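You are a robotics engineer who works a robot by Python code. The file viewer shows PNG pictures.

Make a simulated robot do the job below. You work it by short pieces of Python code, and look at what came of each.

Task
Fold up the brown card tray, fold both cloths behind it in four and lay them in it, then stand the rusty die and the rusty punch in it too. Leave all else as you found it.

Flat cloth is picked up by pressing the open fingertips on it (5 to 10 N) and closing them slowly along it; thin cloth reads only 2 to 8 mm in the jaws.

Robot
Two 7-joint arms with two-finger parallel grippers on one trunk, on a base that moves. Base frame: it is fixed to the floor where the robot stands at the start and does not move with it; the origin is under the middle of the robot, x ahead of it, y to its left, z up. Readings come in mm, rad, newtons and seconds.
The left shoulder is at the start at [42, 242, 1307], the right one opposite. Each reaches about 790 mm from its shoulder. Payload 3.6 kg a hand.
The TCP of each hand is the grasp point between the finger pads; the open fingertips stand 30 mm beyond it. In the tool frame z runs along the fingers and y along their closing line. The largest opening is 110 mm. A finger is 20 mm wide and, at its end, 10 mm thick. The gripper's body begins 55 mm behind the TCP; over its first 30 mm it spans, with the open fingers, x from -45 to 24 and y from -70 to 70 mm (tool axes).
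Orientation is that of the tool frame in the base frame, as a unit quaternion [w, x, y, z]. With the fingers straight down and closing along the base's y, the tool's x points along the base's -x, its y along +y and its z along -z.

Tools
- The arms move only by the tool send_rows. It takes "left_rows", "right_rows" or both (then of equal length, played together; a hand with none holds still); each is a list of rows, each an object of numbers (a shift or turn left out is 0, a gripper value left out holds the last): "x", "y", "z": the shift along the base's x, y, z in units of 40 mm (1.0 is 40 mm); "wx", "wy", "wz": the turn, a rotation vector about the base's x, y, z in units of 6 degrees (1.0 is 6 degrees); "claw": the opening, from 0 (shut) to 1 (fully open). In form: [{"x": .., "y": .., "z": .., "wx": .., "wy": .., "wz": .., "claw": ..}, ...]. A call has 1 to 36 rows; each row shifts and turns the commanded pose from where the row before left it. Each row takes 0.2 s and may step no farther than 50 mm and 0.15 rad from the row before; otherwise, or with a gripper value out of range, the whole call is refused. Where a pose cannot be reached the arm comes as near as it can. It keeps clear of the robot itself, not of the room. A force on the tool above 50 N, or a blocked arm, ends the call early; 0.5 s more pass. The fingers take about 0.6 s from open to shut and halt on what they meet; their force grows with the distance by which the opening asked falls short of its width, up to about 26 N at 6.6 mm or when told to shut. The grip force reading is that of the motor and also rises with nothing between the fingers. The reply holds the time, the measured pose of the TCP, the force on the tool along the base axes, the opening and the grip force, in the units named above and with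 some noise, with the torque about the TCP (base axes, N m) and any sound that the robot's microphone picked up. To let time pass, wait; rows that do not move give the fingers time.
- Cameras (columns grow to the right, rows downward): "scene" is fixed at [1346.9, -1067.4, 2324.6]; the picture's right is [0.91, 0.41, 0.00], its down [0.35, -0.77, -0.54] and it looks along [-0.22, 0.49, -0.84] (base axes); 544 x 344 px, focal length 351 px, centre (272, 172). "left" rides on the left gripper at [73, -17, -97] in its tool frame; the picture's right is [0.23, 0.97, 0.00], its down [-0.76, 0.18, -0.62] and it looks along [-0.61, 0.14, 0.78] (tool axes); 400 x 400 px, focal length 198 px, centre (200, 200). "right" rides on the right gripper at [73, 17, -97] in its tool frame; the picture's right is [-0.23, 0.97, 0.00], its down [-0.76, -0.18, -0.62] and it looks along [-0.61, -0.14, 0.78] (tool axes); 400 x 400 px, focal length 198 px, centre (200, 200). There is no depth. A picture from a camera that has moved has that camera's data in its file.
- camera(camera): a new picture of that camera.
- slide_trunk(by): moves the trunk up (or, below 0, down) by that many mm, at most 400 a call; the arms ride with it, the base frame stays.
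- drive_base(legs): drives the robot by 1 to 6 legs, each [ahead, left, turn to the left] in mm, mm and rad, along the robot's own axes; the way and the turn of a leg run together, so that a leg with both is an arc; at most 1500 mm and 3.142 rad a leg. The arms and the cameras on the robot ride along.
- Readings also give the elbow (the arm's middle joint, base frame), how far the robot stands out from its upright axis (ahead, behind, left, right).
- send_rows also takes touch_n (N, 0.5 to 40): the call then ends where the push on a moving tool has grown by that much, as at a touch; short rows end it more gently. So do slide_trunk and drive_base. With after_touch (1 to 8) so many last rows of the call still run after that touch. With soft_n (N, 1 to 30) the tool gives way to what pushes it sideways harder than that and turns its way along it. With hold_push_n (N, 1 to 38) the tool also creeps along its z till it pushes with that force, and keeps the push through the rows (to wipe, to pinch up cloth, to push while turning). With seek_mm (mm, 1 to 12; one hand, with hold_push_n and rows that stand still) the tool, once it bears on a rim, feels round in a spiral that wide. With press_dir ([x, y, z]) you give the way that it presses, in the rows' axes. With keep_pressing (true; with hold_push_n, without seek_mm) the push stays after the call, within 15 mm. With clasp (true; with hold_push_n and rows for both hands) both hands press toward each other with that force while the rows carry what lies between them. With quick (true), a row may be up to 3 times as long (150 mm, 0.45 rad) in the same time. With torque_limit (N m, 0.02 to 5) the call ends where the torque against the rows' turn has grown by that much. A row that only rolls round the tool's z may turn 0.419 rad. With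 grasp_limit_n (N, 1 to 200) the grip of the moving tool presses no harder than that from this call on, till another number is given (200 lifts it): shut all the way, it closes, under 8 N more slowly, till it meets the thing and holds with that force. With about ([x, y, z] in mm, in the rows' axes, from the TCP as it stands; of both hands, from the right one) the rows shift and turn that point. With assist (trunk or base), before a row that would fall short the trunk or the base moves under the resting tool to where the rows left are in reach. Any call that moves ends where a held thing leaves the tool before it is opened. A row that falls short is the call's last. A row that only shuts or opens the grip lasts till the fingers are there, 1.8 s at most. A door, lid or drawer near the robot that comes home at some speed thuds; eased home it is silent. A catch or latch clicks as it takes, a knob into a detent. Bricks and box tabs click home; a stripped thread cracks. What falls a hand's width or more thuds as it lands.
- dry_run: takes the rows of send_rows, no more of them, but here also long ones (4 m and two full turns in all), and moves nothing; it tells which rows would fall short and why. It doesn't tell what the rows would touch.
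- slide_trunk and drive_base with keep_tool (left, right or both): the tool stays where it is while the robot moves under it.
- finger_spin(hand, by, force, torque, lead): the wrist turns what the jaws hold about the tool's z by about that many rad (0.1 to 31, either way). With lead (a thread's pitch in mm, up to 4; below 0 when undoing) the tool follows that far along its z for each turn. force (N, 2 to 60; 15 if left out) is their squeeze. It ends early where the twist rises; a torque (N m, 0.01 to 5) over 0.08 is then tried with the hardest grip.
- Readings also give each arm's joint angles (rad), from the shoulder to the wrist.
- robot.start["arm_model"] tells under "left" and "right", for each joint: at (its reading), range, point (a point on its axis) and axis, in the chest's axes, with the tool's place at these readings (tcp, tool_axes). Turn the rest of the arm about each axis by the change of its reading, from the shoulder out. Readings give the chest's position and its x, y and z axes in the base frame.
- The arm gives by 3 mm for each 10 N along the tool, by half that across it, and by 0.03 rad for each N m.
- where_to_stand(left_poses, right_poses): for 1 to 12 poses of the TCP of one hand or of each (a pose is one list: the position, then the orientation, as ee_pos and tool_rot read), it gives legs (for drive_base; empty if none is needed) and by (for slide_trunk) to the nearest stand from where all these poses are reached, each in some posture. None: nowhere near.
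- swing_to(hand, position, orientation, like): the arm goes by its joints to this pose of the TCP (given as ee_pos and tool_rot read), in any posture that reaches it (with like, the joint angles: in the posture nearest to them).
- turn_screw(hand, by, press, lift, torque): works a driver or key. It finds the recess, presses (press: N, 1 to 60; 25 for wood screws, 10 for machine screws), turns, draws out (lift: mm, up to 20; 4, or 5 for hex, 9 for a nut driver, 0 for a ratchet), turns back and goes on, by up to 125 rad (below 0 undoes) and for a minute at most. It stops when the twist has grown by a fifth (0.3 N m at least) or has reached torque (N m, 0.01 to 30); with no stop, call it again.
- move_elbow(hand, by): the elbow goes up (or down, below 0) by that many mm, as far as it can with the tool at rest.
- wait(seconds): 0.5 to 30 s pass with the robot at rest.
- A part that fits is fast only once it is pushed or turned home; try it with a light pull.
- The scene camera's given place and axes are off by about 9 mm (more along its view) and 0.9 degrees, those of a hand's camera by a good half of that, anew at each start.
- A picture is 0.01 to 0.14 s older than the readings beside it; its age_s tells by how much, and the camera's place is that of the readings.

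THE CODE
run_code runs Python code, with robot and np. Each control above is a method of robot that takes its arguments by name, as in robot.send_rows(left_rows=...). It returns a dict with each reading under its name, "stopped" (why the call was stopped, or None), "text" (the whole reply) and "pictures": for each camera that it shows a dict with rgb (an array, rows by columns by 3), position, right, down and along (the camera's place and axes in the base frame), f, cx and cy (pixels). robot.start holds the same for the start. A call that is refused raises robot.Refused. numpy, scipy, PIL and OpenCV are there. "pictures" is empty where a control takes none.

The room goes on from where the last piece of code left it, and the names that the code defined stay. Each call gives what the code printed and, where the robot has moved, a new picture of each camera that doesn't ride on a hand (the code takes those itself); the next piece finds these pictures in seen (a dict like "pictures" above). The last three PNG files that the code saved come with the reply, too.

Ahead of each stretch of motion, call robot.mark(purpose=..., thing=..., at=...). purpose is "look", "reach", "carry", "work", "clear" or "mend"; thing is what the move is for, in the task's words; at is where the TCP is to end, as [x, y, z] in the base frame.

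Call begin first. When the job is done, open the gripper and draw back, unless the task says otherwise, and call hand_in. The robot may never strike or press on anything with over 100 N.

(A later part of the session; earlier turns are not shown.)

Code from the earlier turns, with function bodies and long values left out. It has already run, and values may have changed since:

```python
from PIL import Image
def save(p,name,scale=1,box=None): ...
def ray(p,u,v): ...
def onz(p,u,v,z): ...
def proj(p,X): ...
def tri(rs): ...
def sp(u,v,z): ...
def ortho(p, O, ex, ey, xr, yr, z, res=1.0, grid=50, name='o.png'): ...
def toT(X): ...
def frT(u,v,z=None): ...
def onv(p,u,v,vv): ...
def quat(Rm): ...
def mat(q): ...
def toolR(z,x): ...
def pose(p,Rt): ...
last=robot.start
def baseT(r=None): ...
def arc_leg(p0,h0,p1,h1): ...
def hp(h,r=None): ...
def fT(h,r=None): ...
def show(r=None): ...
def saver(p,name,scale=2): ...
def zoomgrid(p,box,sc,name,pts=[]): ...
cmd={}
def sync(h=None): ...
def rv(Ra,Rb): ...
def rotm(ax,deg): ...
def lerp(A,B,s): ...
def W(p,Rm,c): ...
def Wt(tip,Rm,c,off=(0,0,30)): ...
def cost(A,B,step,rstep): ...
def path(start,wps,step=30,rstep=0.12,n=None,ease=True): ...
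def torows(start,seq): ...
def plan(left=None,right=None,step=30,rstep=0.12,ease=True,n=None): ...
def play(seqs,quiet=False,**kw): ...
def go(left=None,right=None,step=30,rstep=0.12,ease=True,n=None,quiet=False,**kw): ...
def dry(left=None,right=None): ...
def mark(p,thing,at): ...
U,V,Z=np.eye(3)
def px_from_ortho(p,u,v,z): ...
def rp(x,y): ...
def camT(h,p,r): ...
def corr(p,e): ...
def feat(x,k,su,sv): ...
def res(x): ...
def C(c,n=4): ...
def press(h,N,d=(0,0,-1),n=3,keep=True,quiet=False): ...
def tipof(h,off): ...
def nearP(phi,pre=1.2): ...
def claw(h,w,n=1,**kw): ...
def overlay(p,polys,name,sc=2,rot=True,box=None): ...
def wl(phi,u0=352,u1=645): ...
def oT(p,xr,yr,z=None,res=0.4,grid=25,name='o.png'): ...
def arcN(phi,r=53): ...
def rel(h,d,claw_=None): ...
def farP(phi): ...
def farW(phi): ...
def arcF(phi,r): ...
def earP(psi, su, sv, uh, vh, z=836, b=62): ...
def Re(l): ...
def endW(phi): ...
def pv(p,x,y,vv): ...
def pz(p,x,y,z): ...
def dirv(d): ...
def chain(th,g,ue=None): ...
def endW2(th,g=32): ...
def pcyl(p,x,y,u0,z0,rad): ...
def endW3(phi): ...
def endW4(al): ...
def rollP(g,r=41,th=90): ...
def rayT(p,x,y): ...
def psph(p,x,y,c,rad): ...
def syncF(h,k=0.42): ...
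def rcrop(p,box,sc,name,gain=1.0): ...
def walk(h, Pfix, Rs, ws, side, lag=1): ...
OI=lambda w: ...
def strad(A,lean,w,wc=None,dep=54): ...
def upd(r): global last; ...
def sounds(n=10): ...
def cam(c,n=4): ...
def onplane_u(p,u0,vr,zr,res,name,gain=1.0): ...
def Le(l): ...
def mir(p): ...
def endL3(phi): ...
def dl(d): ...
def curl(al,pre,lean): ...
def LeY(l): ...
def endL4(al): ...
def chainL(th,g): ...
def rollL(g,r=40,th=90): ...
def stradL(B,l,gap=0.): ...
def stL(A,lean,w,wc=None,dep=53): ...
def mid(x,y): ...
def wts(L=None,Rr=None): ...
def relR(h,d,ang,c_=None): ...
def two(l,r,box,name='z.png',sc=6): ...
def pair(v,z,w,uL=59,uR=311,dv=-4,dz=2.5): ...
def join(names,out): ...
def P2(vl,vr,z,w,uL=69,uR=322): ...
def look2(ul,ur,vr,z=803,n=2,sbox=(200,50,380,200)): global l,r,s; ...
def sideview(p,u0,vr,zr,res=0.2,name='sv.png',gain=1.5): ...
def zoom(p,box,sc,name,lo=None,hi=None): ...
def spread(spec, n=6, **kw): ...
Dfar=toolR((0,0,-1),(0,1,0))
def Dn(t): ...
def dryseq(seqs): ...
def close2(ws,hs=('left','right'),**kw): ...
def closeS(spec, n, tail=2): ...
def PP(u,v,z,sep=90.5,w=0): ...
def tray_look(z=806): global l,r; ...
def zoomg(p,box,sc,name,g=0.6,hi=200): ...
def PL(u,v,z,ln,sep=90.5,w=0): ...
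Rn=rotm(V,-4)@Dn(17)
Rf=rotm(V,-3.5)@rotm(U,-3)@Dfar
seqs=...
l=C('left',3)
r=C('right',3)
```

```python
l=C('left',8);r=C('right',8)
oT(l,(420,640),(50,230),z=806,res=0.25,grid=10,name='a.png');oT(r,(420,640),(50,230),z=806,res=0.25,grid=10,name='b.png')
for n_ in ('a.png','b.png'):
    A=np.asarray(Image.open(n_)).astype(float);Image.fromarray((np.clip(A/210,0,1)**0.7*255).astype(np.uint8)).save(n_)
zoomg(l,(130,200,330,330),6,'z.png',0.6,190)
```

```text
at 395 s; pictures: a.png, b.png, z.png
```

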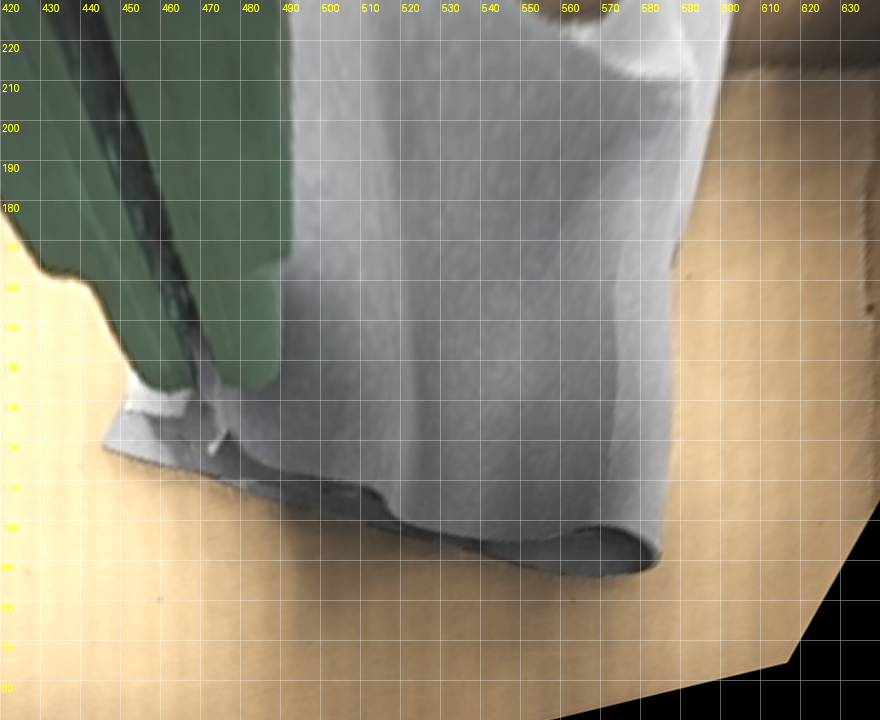

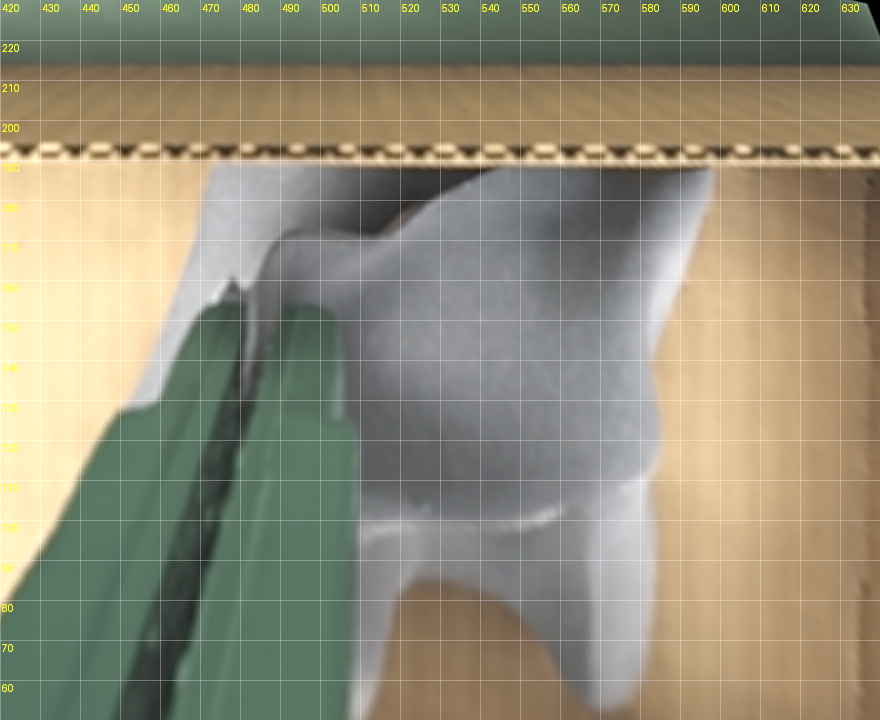

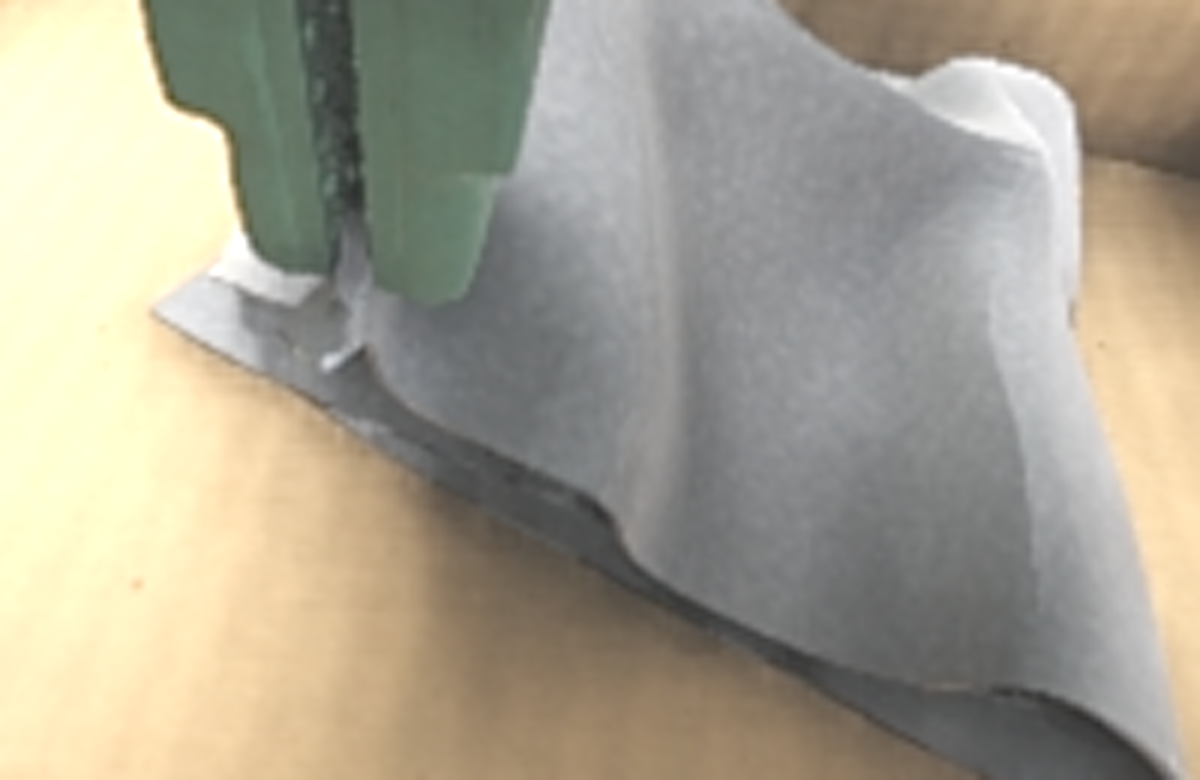

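```python
Q=rotm(Z,-17)
Rn2=Q@rotm(V,-1)@Dn(17);Rf2=Q@rotm(V,-1)@rotm(U,-3)@Dfar
seqs=plan(left=[Wt((482,122,848),Rn2,0),Wt((491,123,824),Rn2,0)],right=[Wt((518,177,849),Rf2,0),Wt((529,177,825),Rf2,0)],step=10)
if dryseq(seqs):
    mark('mend','grey cloth',(488,115,845))
    play(seqs)
    l=C('left',4);r=C('right',4)
    zoomg(l,(60,130,330,330),4,'a.png',0.7,210);zoomg(r,(70,130,340,330),4,'b.png',0.7,210)
    oT(l,(420,640),(50,230),z=808,res=0.35,grid=20,name='c.png');oT(r,(420,640),(50,230),z=808,res=0.35,grid=20,name='d.png');join(['c.png','d.png'],'o.png')
    Image.open('a.png').save('a.png');Image.open('b.png').save('b.png')
```

```text
7 every row is in reach
t 396.5 stopped None base [ 396. -391.] 94.9 chest [ 393. -343. 1208.]
  left tcp [487.5 115.1 852.2] tip [490.6 123.3 823.5] z [ 0.11  0.27 -0.96] x [-0.27 -0.92 -0.29] F [0.4 0.2 0.9] w 3.0 gf 25.3
  right tcp [528.9 178.1 854.9] tip [529.3 176.2 825. ] z [ 0.01 -0.06 -1.  ] x [ 0.29  0.96 -0.05] F [-1.1 -0.3 -0.5] w 3.2 gf 25.2
  > left joints allow a turn about the tool's z of: [3.142, -1.571]
  > right joints allow a turn about the tool's z of: [4.363, -1.571]
   err left [-0.5  0.3 -0.5] [-0.1 -0.3  0.2]
   err right [-0.1 -0.6 -0.1] [-0.4 -0.7  0.2]
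at 396 s; pictures: scene, o.png, a.png, b.png
```

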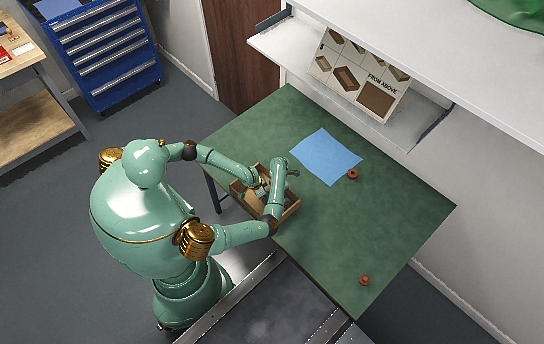

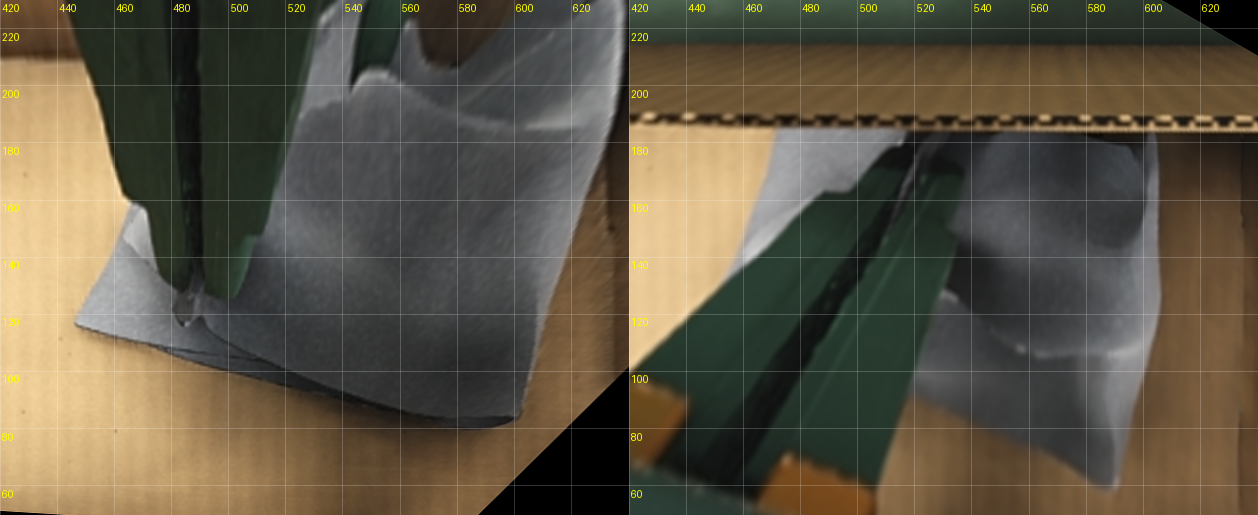

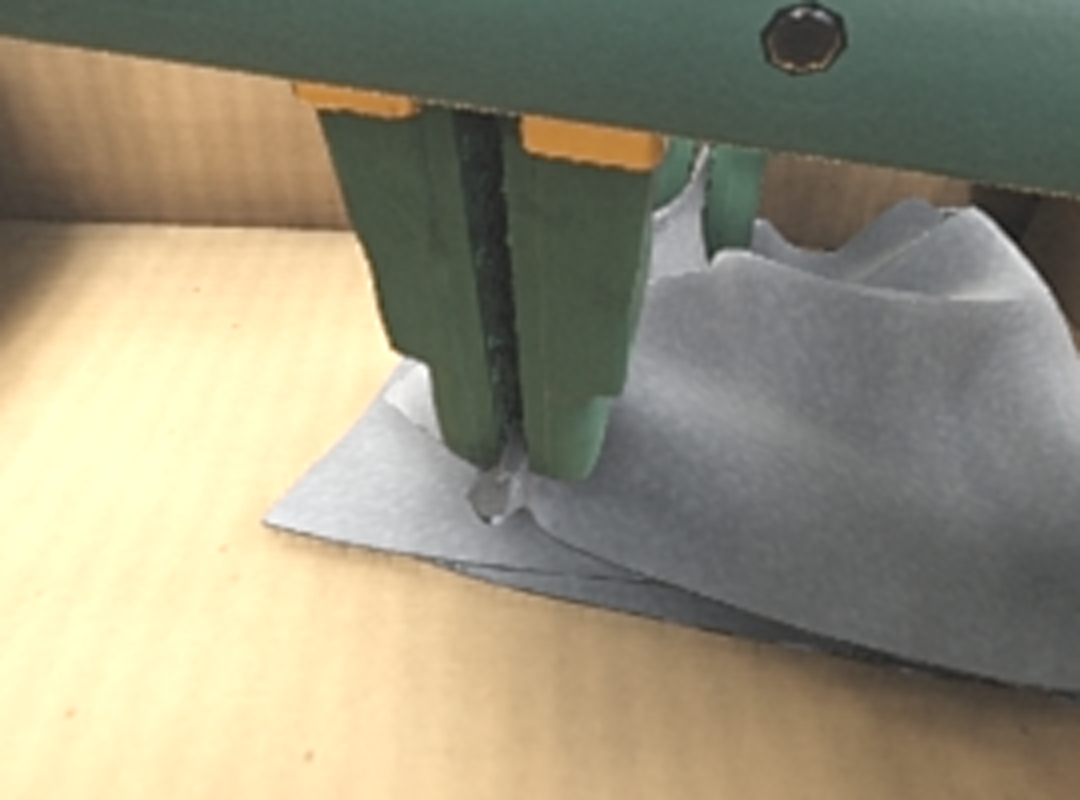

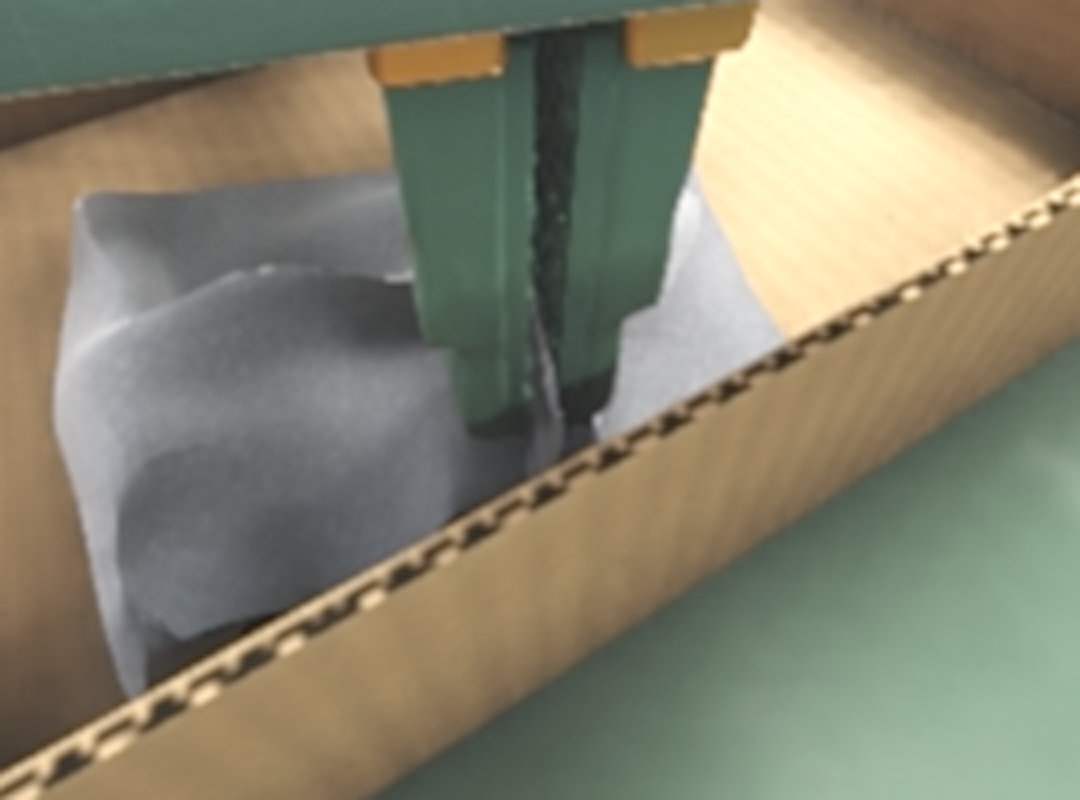

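```python
e1=np.array([np.cos(np.radians(17)),-np.sin(np.radians(17)),0])
mark('mend','grey cloth',(470,122,842))
go(left=[Wt((492,122,815),Rn2,0)],right=[Wt((530,176,816),Rf2,0)],step=8,quiet=True)
rows=[dict(x=0)]*4
upd(robot.send_rows(left_rows=rows,right_rows=rows,hold_push_n=6,press_dir=[0,0,-1]));show()
syncF('left');syncF('right')
def spread2(spec,n=6,**kw):
    seqs={}
    for h,(w1,d) in spec.items():
        p,Rm,c=cmd[h];w0=last[h+'_gripper_width']
        ws=list(np.linspace(max(w0,12),w1,n))
        seqs[h]=[(p+np.array(d,float)*(w-w0)/2+np.array([0,0,-0.25*(i+1)]),Rm,float(wc)) for i,(w,wc) in enumerate(zip(ws+[ws[-1]],[c]+ws))]
    return play(seqs,**kw)
spread2({'left':(36,-e1),'right':(46,-e1)})
def look3(z=808,ur=(420,640),vr=(50,230)):
    global l,r
    l=C('left',4);r=C('right',4)
    oT(l,ur,vr,z=z,res=0.35,grid=20,name='c.png');oT(r,ur,vr,z=z,res=0.35,grid=20,name='d.png');join(['c.png','d.png'],'o.png')
    zoomg(l,(60,130,330,330),4,'a.png',0.7,210);zoomg(r,(70,130,340,330),4,'b.png',0.7,210)
look3()
```

```text
t 398.5 stopped None base [ 396. -391.] 94.9 chest [ 393. -343. 1208.]
  left tcp [489.1 113.7 839.9] tip [492.3 121.9 811.2] z [ 0.11  0.27 -0.96] x [-0.27 -0.92 -0.29] F [0.1 0.  4.6] w 3.0 gf 25.0
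  right tcp [530.6 177.5 843.5] tip [531.  175.7 813.6] z [ 0.01 -0.06 -1.  ] x [ 0.29  0.95 -0.05] F [-0.6  0.3  2.5] w 3.2 gf 26.2
  > left joints allow a turn about the tool's z of: [3.316, -1.745]
  > right joints allow a turn about the tool's z of: [4.363, -1.396]
t 400.0 stopped None base [ 396. -391.] 94.9 chest [ 393. -343. 1208.]
  left tcp [473.1 117.8 838.7] tip [476.5 126.1 810. ] z [ 0.11  0.27 -0.96] x [-0.27 -0.92 -0.3 ] F [ 0.5 -0.9  3.8] w 35.5 gf 0.8
  right tcp [509.9 183.6 841.8] tip [510.2 181.8 811.9] z [ 0.01 -0.06 -1.  ] x [ 0.29  0.95 -0.05] F [0.3 0.3 0.3] w 46.2 gf 0.0
  > left joints allow a turn about the tool's z of: [3.142, -1.92]
  > right joints allow a turn about the tool's z of: [4.363, -1.396]
   err left [-0.2 -0.7  2.5] [ 0.1 -0.4 -0.3]
   err right [-0.5 -0.1  1.1] [ 0.1  0.2 -0. ]
at 400 s; pictures: scene, o.png, a.png, b.png
```

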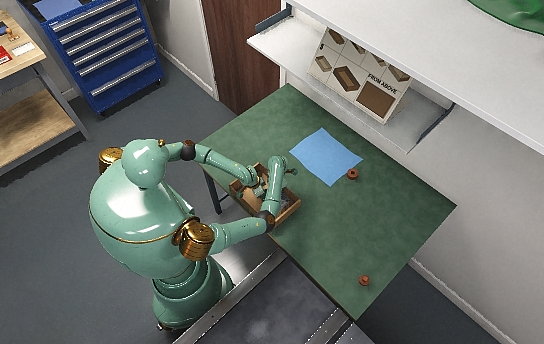

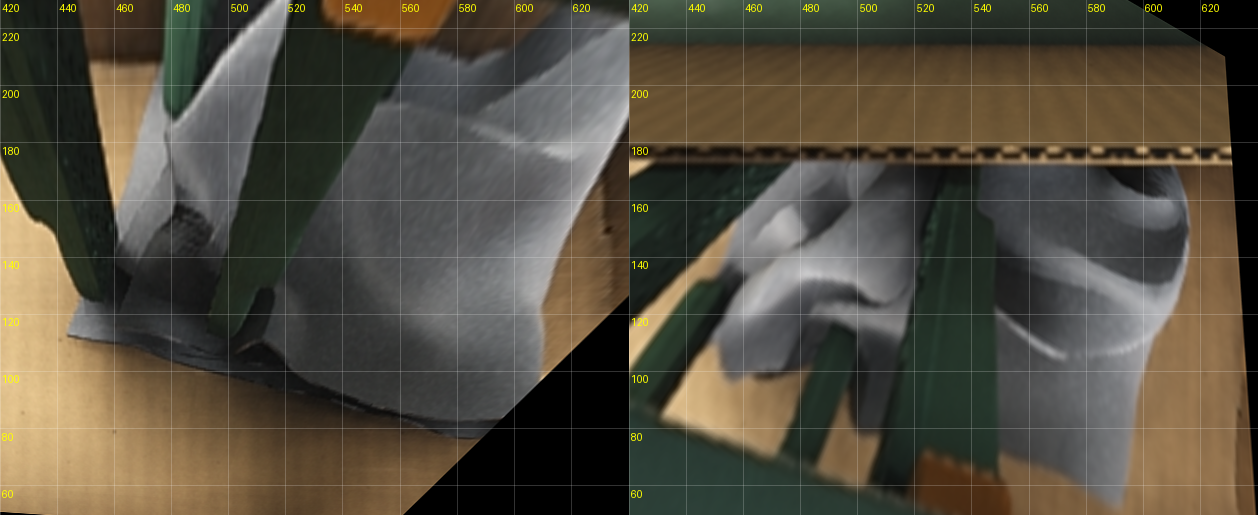

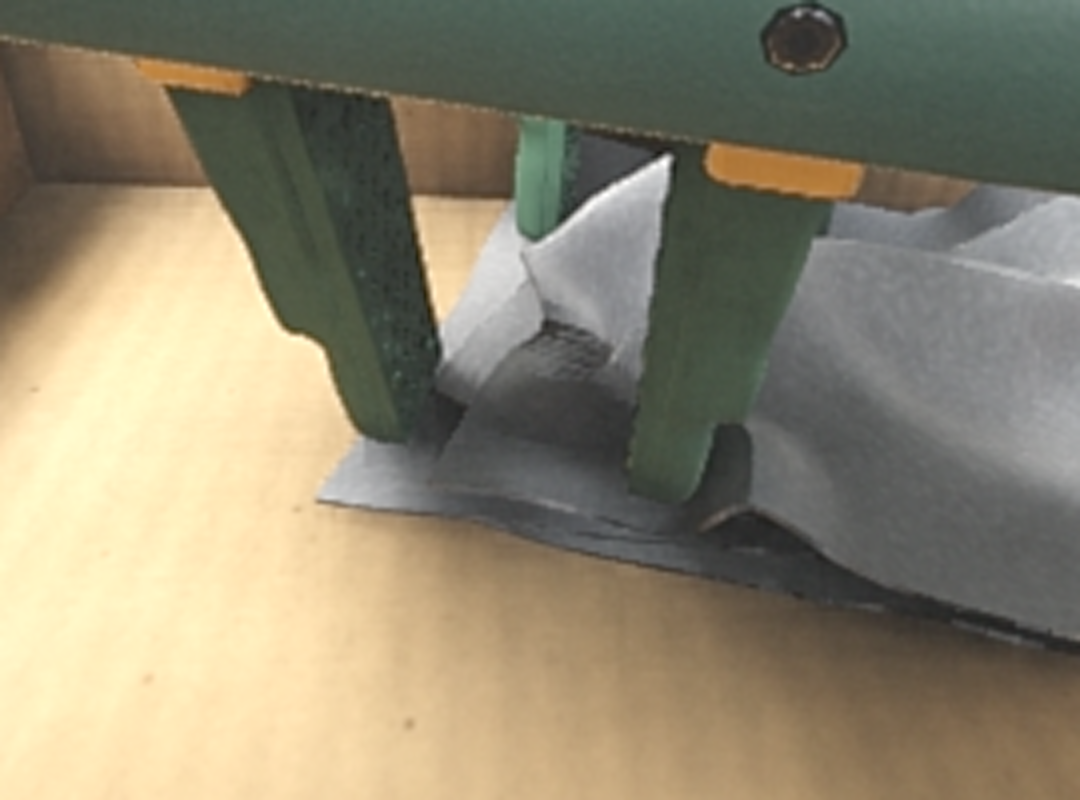

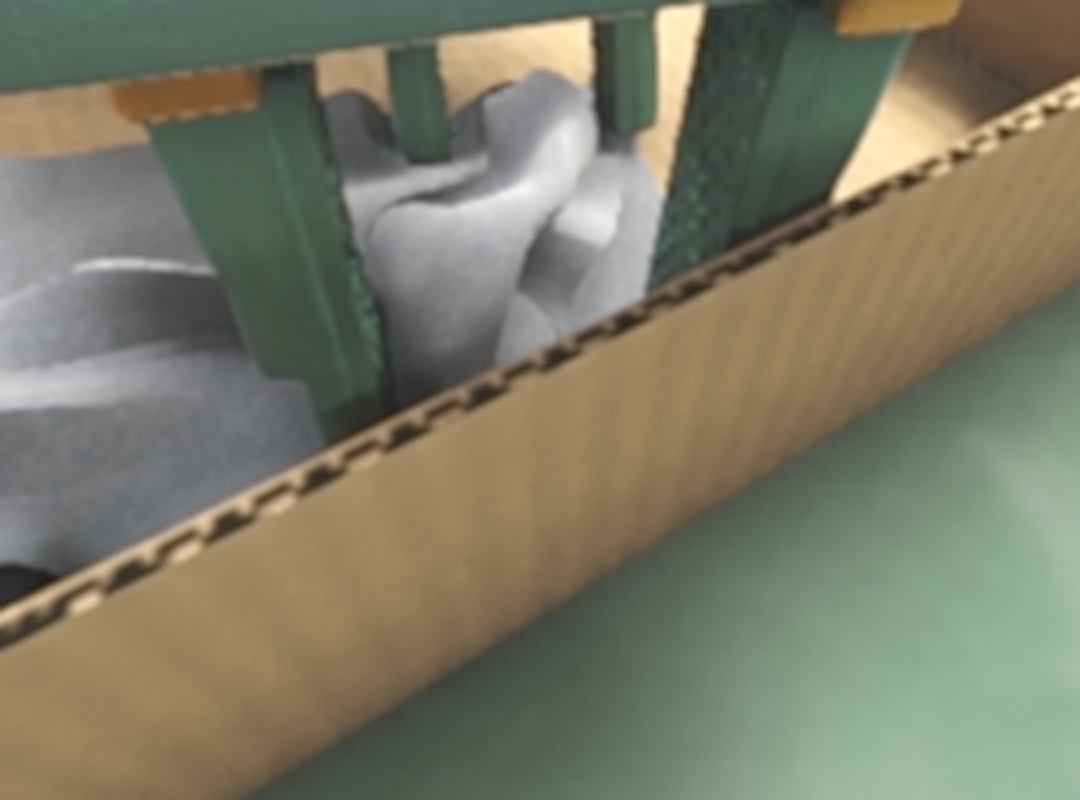

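```python
mark('clear','grey cloth',(480,70,945))
seqs=plan(left=[Wt((476,124,840),Rn2,36),Wt((500,75,915),Dn(12),70)],right=[Wt((510,180,842),Rf2,46),Wt((510,175,916),rotm(U,-3)@Dfar,70)],step=20)
if dryseq(seqs):
    play(seqs)
    look3(z=812)
    zoomg(l,(90,170,290,320),6,'a.png',0.85,210);zoomg(r,(110,170,310,320),6,'b.png',0.85,210)
```

```text
8 every row is in reach
t 402.2 stopped None base [ 396. -391.] 94.9 chest [ 393. -343. 1208.]
  left tcp [499.2  68.8 945.9] tip [499.2  75.1 916.6] z [-0.    0.21 -0.98] x [-0.01 -0.98 -0.21] F [-0.3 -0.1  0.2] w 69.5 gf 0.1
  right tcp [510.1 176.8 946.2] tip [510.  175.2 916.2] z [-0.   -0.06 -1.  ] x [-0.    1.   -0.06] F [ 0.2 -0.1 -0.3] w 70.7 gf 0.0
  > left joints allow a turn about the tool's z of: [4.887, -1.047]
  > right joints allow a turn about the tool's z of: [4.712, -1.745]
   err left [-0.8  0.   1.6] [ 0.2  0.1 -0.4]
   err right [0.1 0.3 0.2] [-0.2  0.2 -0. ]
at 402 s; pictures: scene, o.png, a.png, b.png
```

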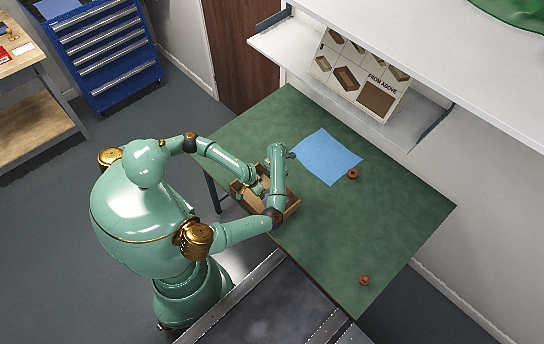

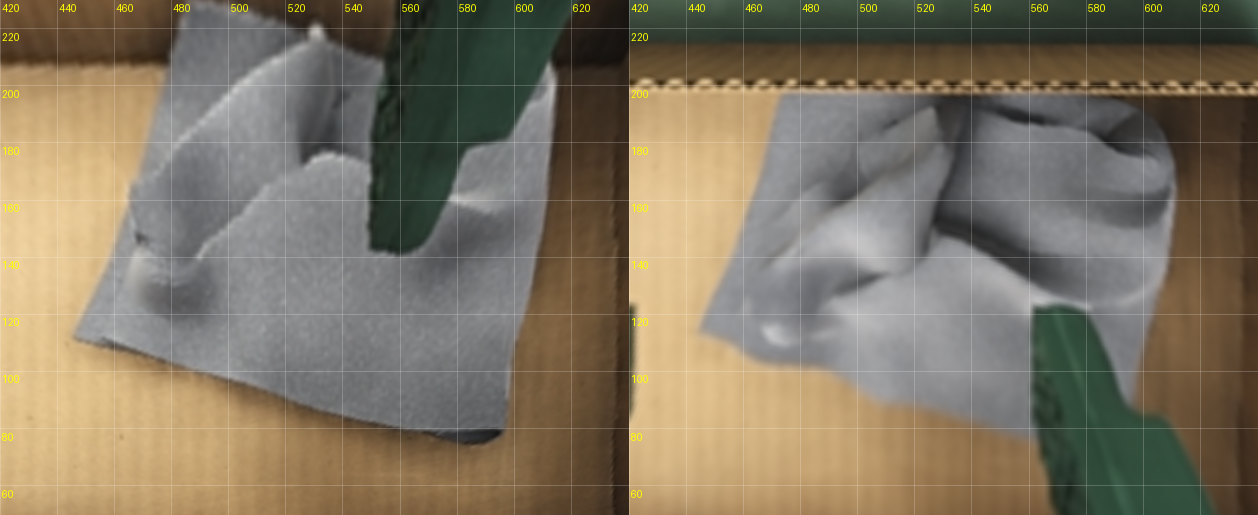

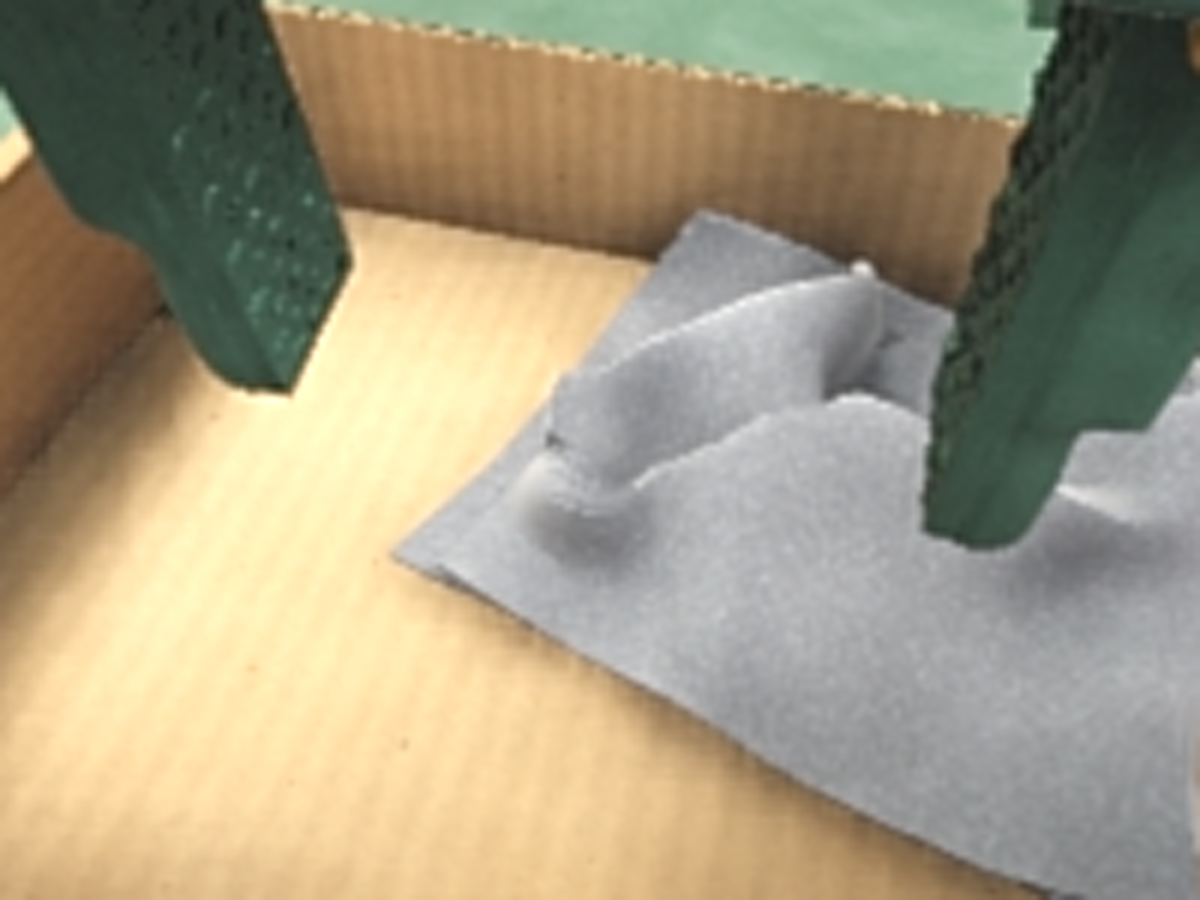

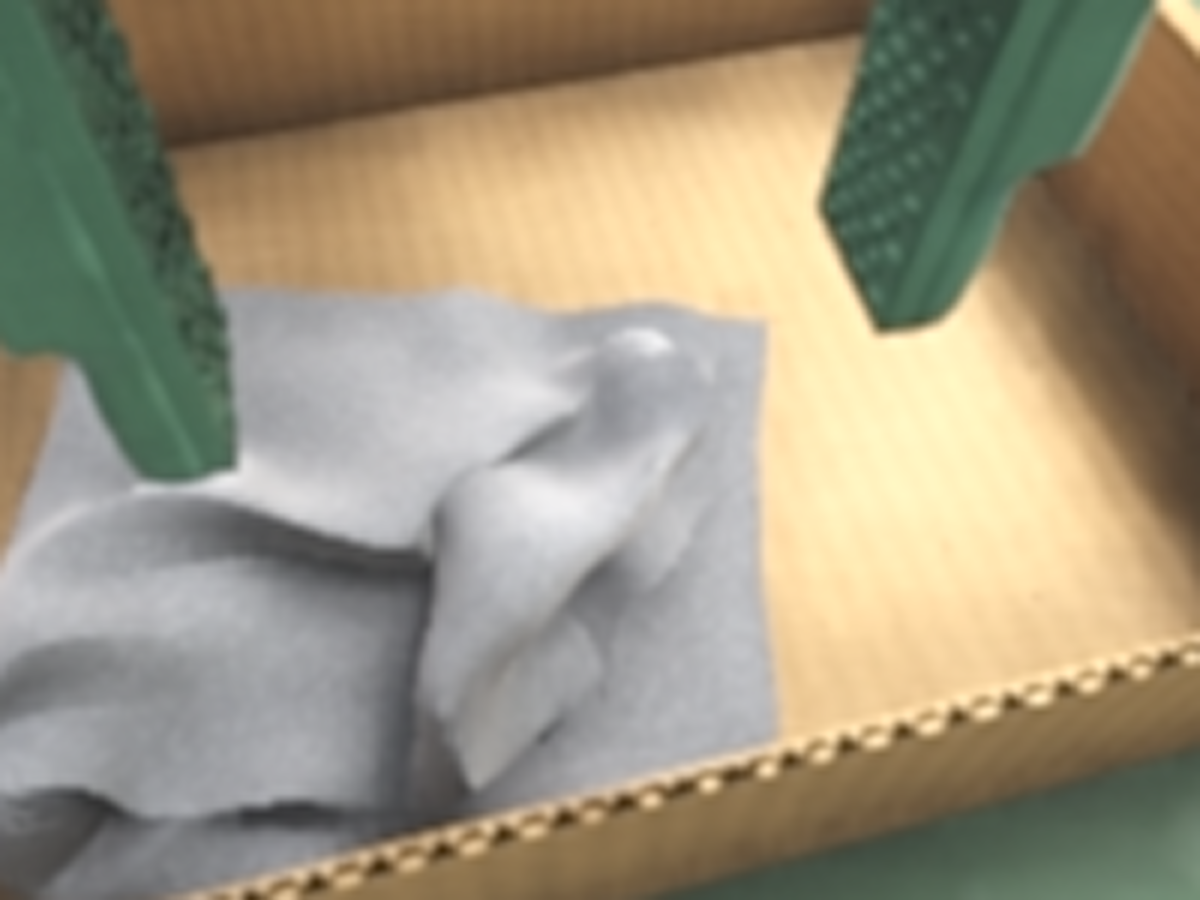

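```python
dd=np.array([-0.77,0.64,0]);dd/=np.linalg.norm(dd)
Rs=rotm(Z,-40)@Dfar
c0=np.array([508,183,0])-dd*(4+17)
print(c0)
seqs=plan(left=[Wt((440,40,915),Dn(18),70),Wt((435,35,905),Dn(20),40)],right=[Wt((c0[0],c0[1],880),Rs,34),Wt((c0[0],c0[1],818),Rs,34)],step=16)
if dryseq(seqs):
    mark('mend','grey cloth',(c0[0],c0[1],843))
    play(seqs,quiet=True)
    upd(robot.send_rows(right_rows=[dict(x=0)]*4,hold_push_n=6,press_dir=[0,0,-1]));show();syncF('right')
    look3(z=812)
    zoomg(l,(130,110,370,290),5,'a.png',0.8,210)
```

```text
[524.14982532 169.57676857   0.        ]
12 every row is in reach
t 406.0 stopped None base [ 396. -391.] 94.9 chest [ 393. -343. 1208.]
  left tcp [433.9  24.1 933.8] tip [434.   34.4 905.6] z [ 0.    0.34 -0.94] x [-0.01 -0.94 -0.34] F [-0.7 -0.2  0.1] w 40.5 gf 0.1
  right tcp [523.8 169.6 848.9] tip [523.7 169.6 818.9] z [-0. -0. -1.] x [ 0.64  0.77 -0.  ] F [0.7 0.2 5.2] w 34.8 gf 0.2
  > right joints allow a turn about the tool's z of: [4.014, -1.92]
at 406 s; pictures: scene, o.png, b.png, a.png
```

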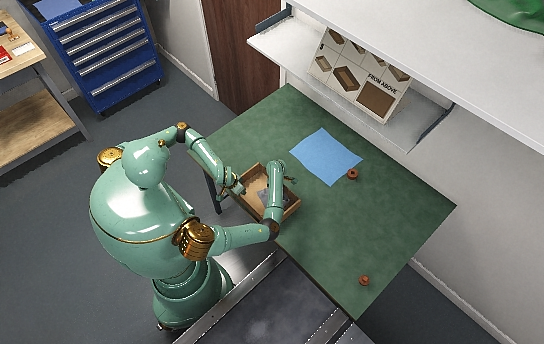

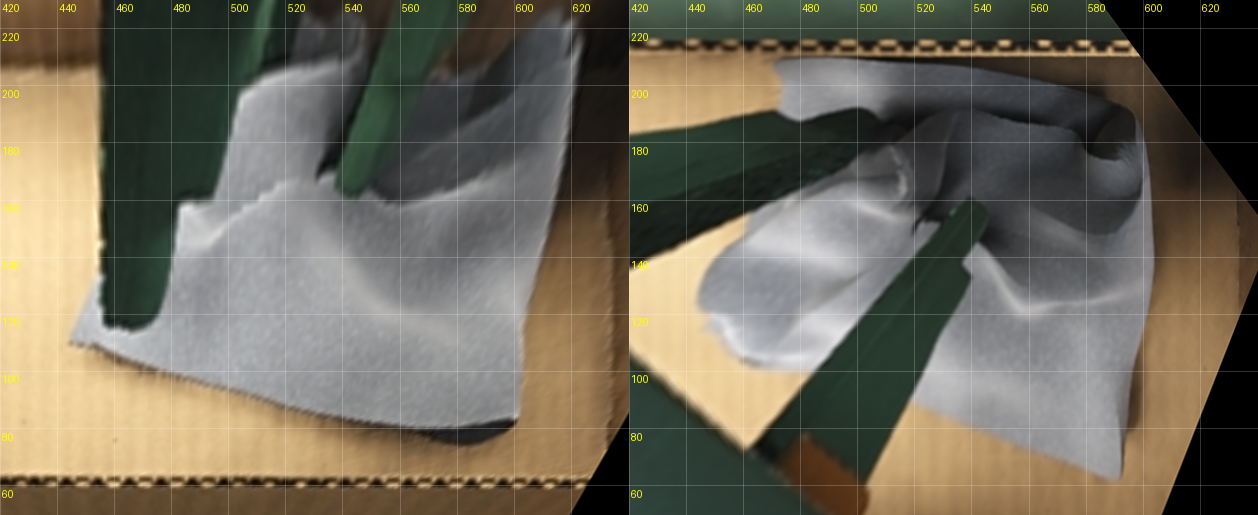

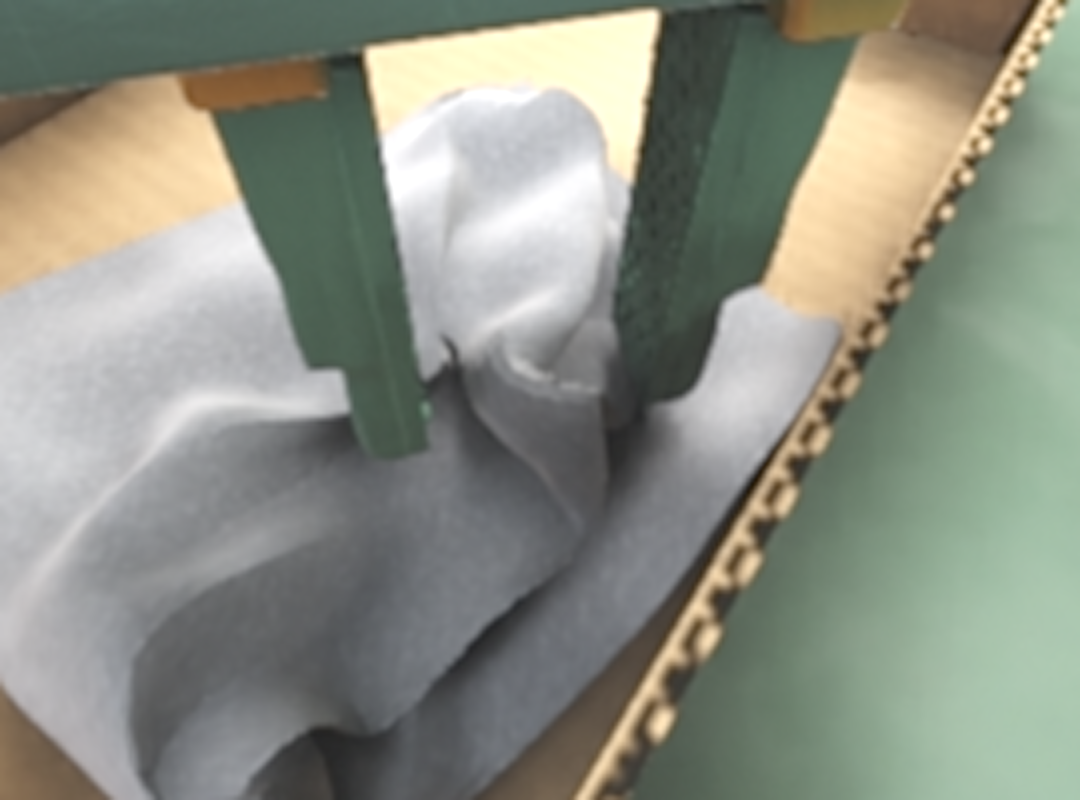

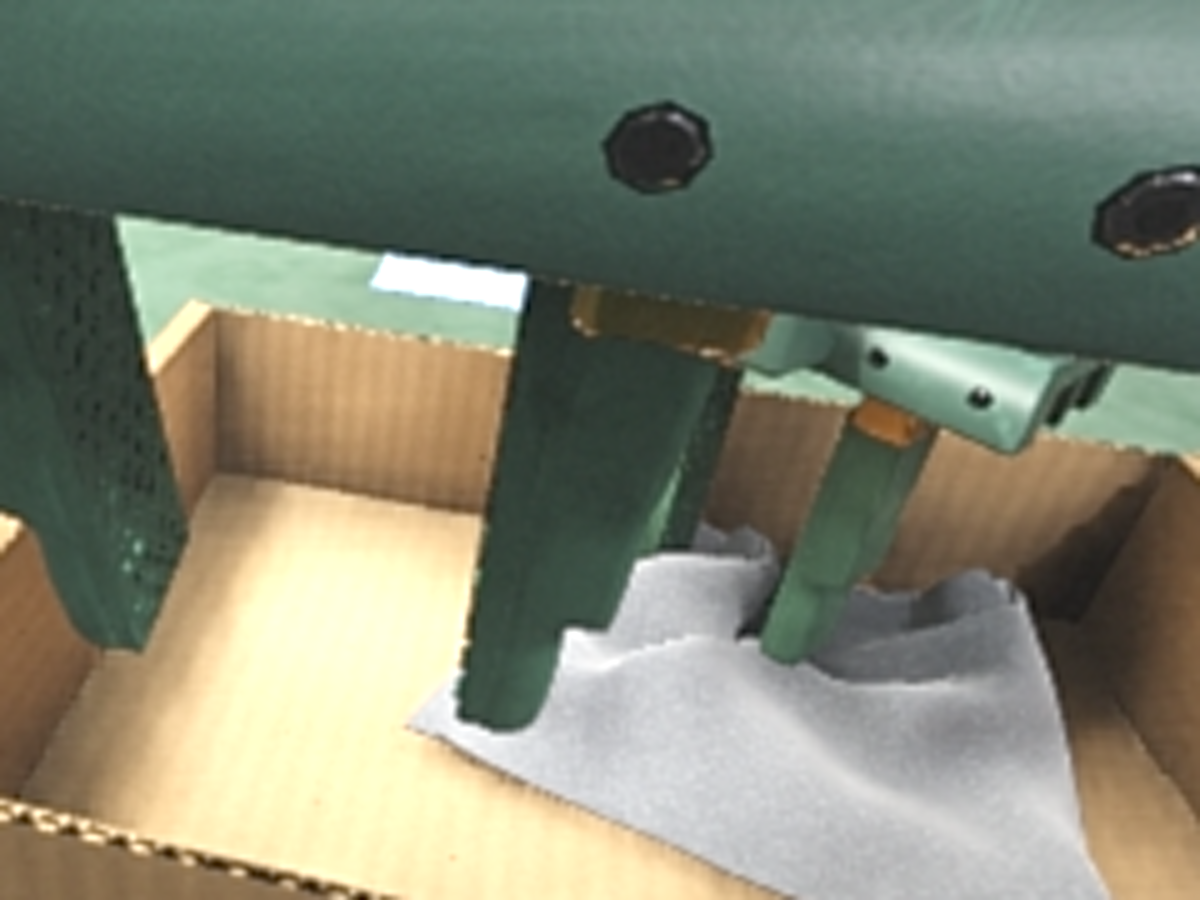

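```python
mark('mend','grey cloth',(513,178,843))
p,Rm,c=cmd['right']
ws=list(np.linspace(39,62,6))
seq=[(p+dd*(w-34.8)/2+np.array([0,0,-0.7*(i+1)]),Rm,float(wc)) for i,(w,wc) in enumerate(zip(ws+[ws[-1]],[c]+ws))]
play({'right':seq})
look3(z=812)
zoomg(l,(130,110,370,290),5,'a.png',0.8,210)
```

```text
t 407.6 stopped None base [ 396. -391.] 94.9 chest [ 393. -343. 1208.]
  left tcp [433.9  24.4 933.9] tip [434.   34.7 905.7] z [ 0.    0.34 -0.94] x [-0.01 -0.94 -0.34] F [-0.4  0.2  0.3] w 40.5 gf 0.0
  right tcp [513.4 178.4 842.2] tip [513.2 178.4 812.2] z [-0.01  0.   -1.  ] x [ 0.64  0.77 -0.  ] F [ 0.3 -0.6  0.3] w 61.8 gf 0.1
  > right joints allow a turn about the tool's z of: [4.014, -1.92]
   err right [0.3 0.2 0.4] [0.1 0.1 0.1]
at 408 s; pictures: scene, o.png, b.png, a.png
```

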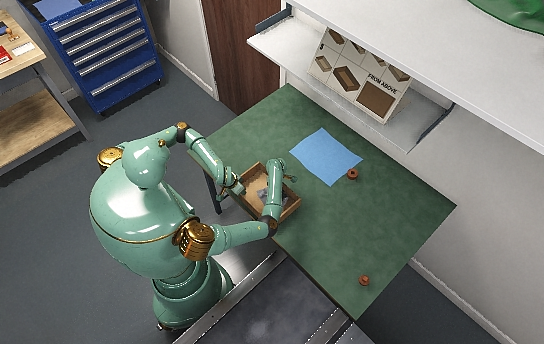

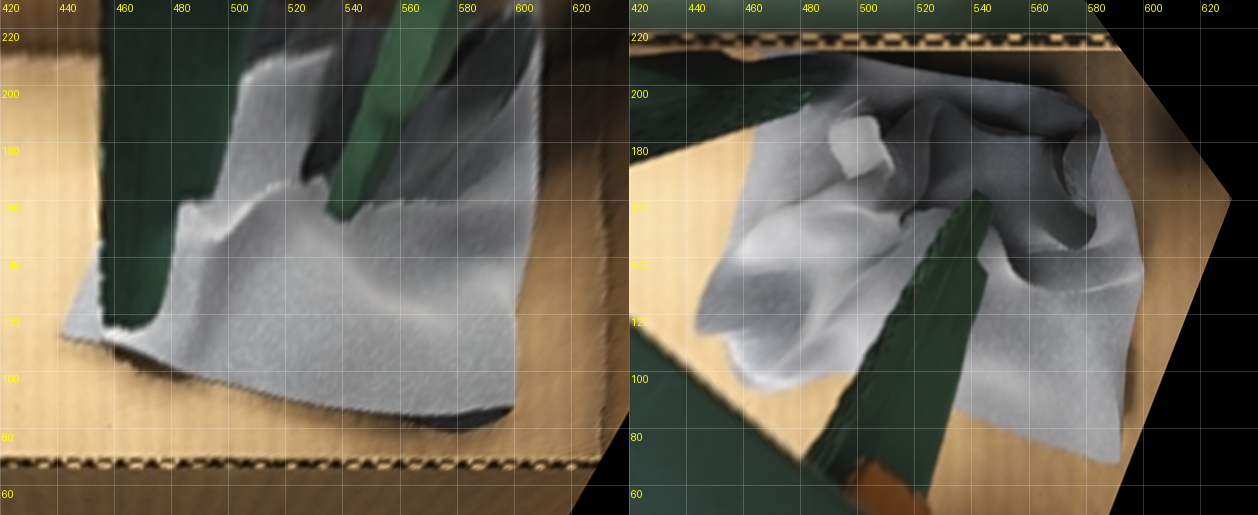

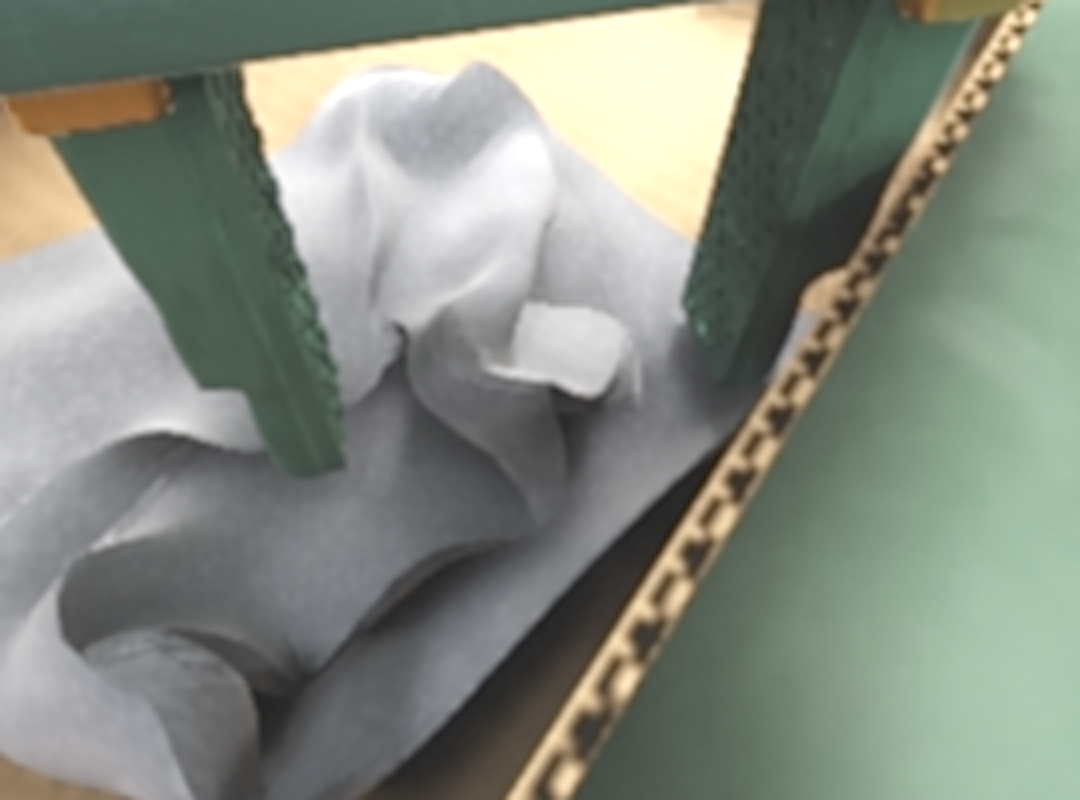

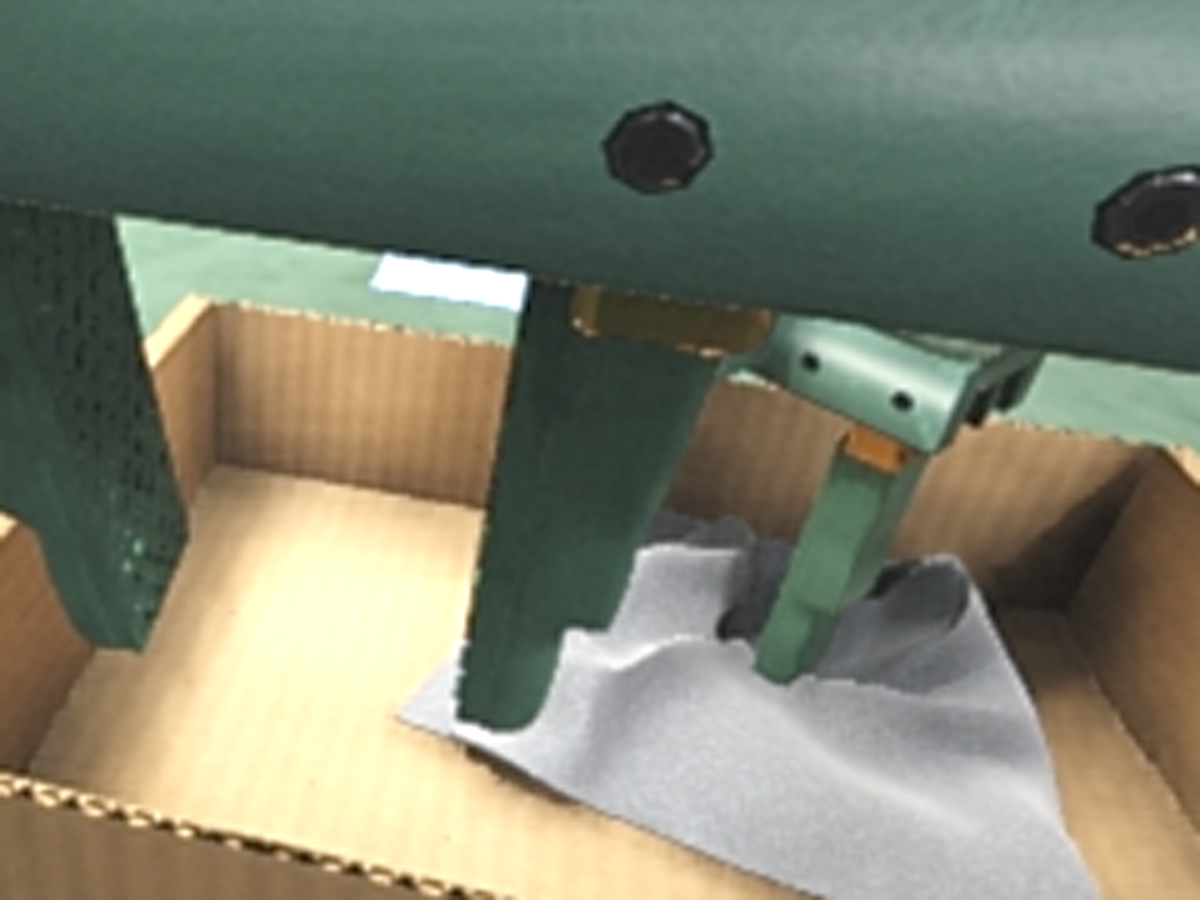

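```python
mark('mend','grey cloth',(508,182,848))
Rs=rotm(Z,-30)@Dfar
seqs=plan(right=[Wt((513,177,838),rotm(Z,-38)@Dfar,50),Wt((508,182,840),Rs,30),Wt((508,182,817),Rs,30)],step=10)
if dryseq(seqs):
    play(seqs)
    r=C('right',4);zoomg(r,(70,130,340,330),4,'b.png',0.7,210)
```

```text
8 every row is in reach
t 409.7 stopped None base [ 396. -391.] 94.9 chest [ 393. -343. 1208.]
  left tcp [434.1  24.  933.9] tip [434.1  34.4 905.7] z [ 0.    0.34 -0.94] x [-0.01 -0.94 -0.34] F [-0.8  0.   0.1] w 40.5 gf 0.0
  right tcp [508.9 181.8 849. ] tip [508.9 181.9 819. ] z [ 0.  0. -1.] x [0.5  0.86 0.  ] F [ 1.5 -0.2  6. ] w 30.0 gf 0.8
  > right joints allow a turn about the tool's z of: [4.189, -1.745]
   err right [ 0.9 -0.2  2. ] [ 0.2 -0.  -0.2]
at 410 s; pictures: scene, b.png
```

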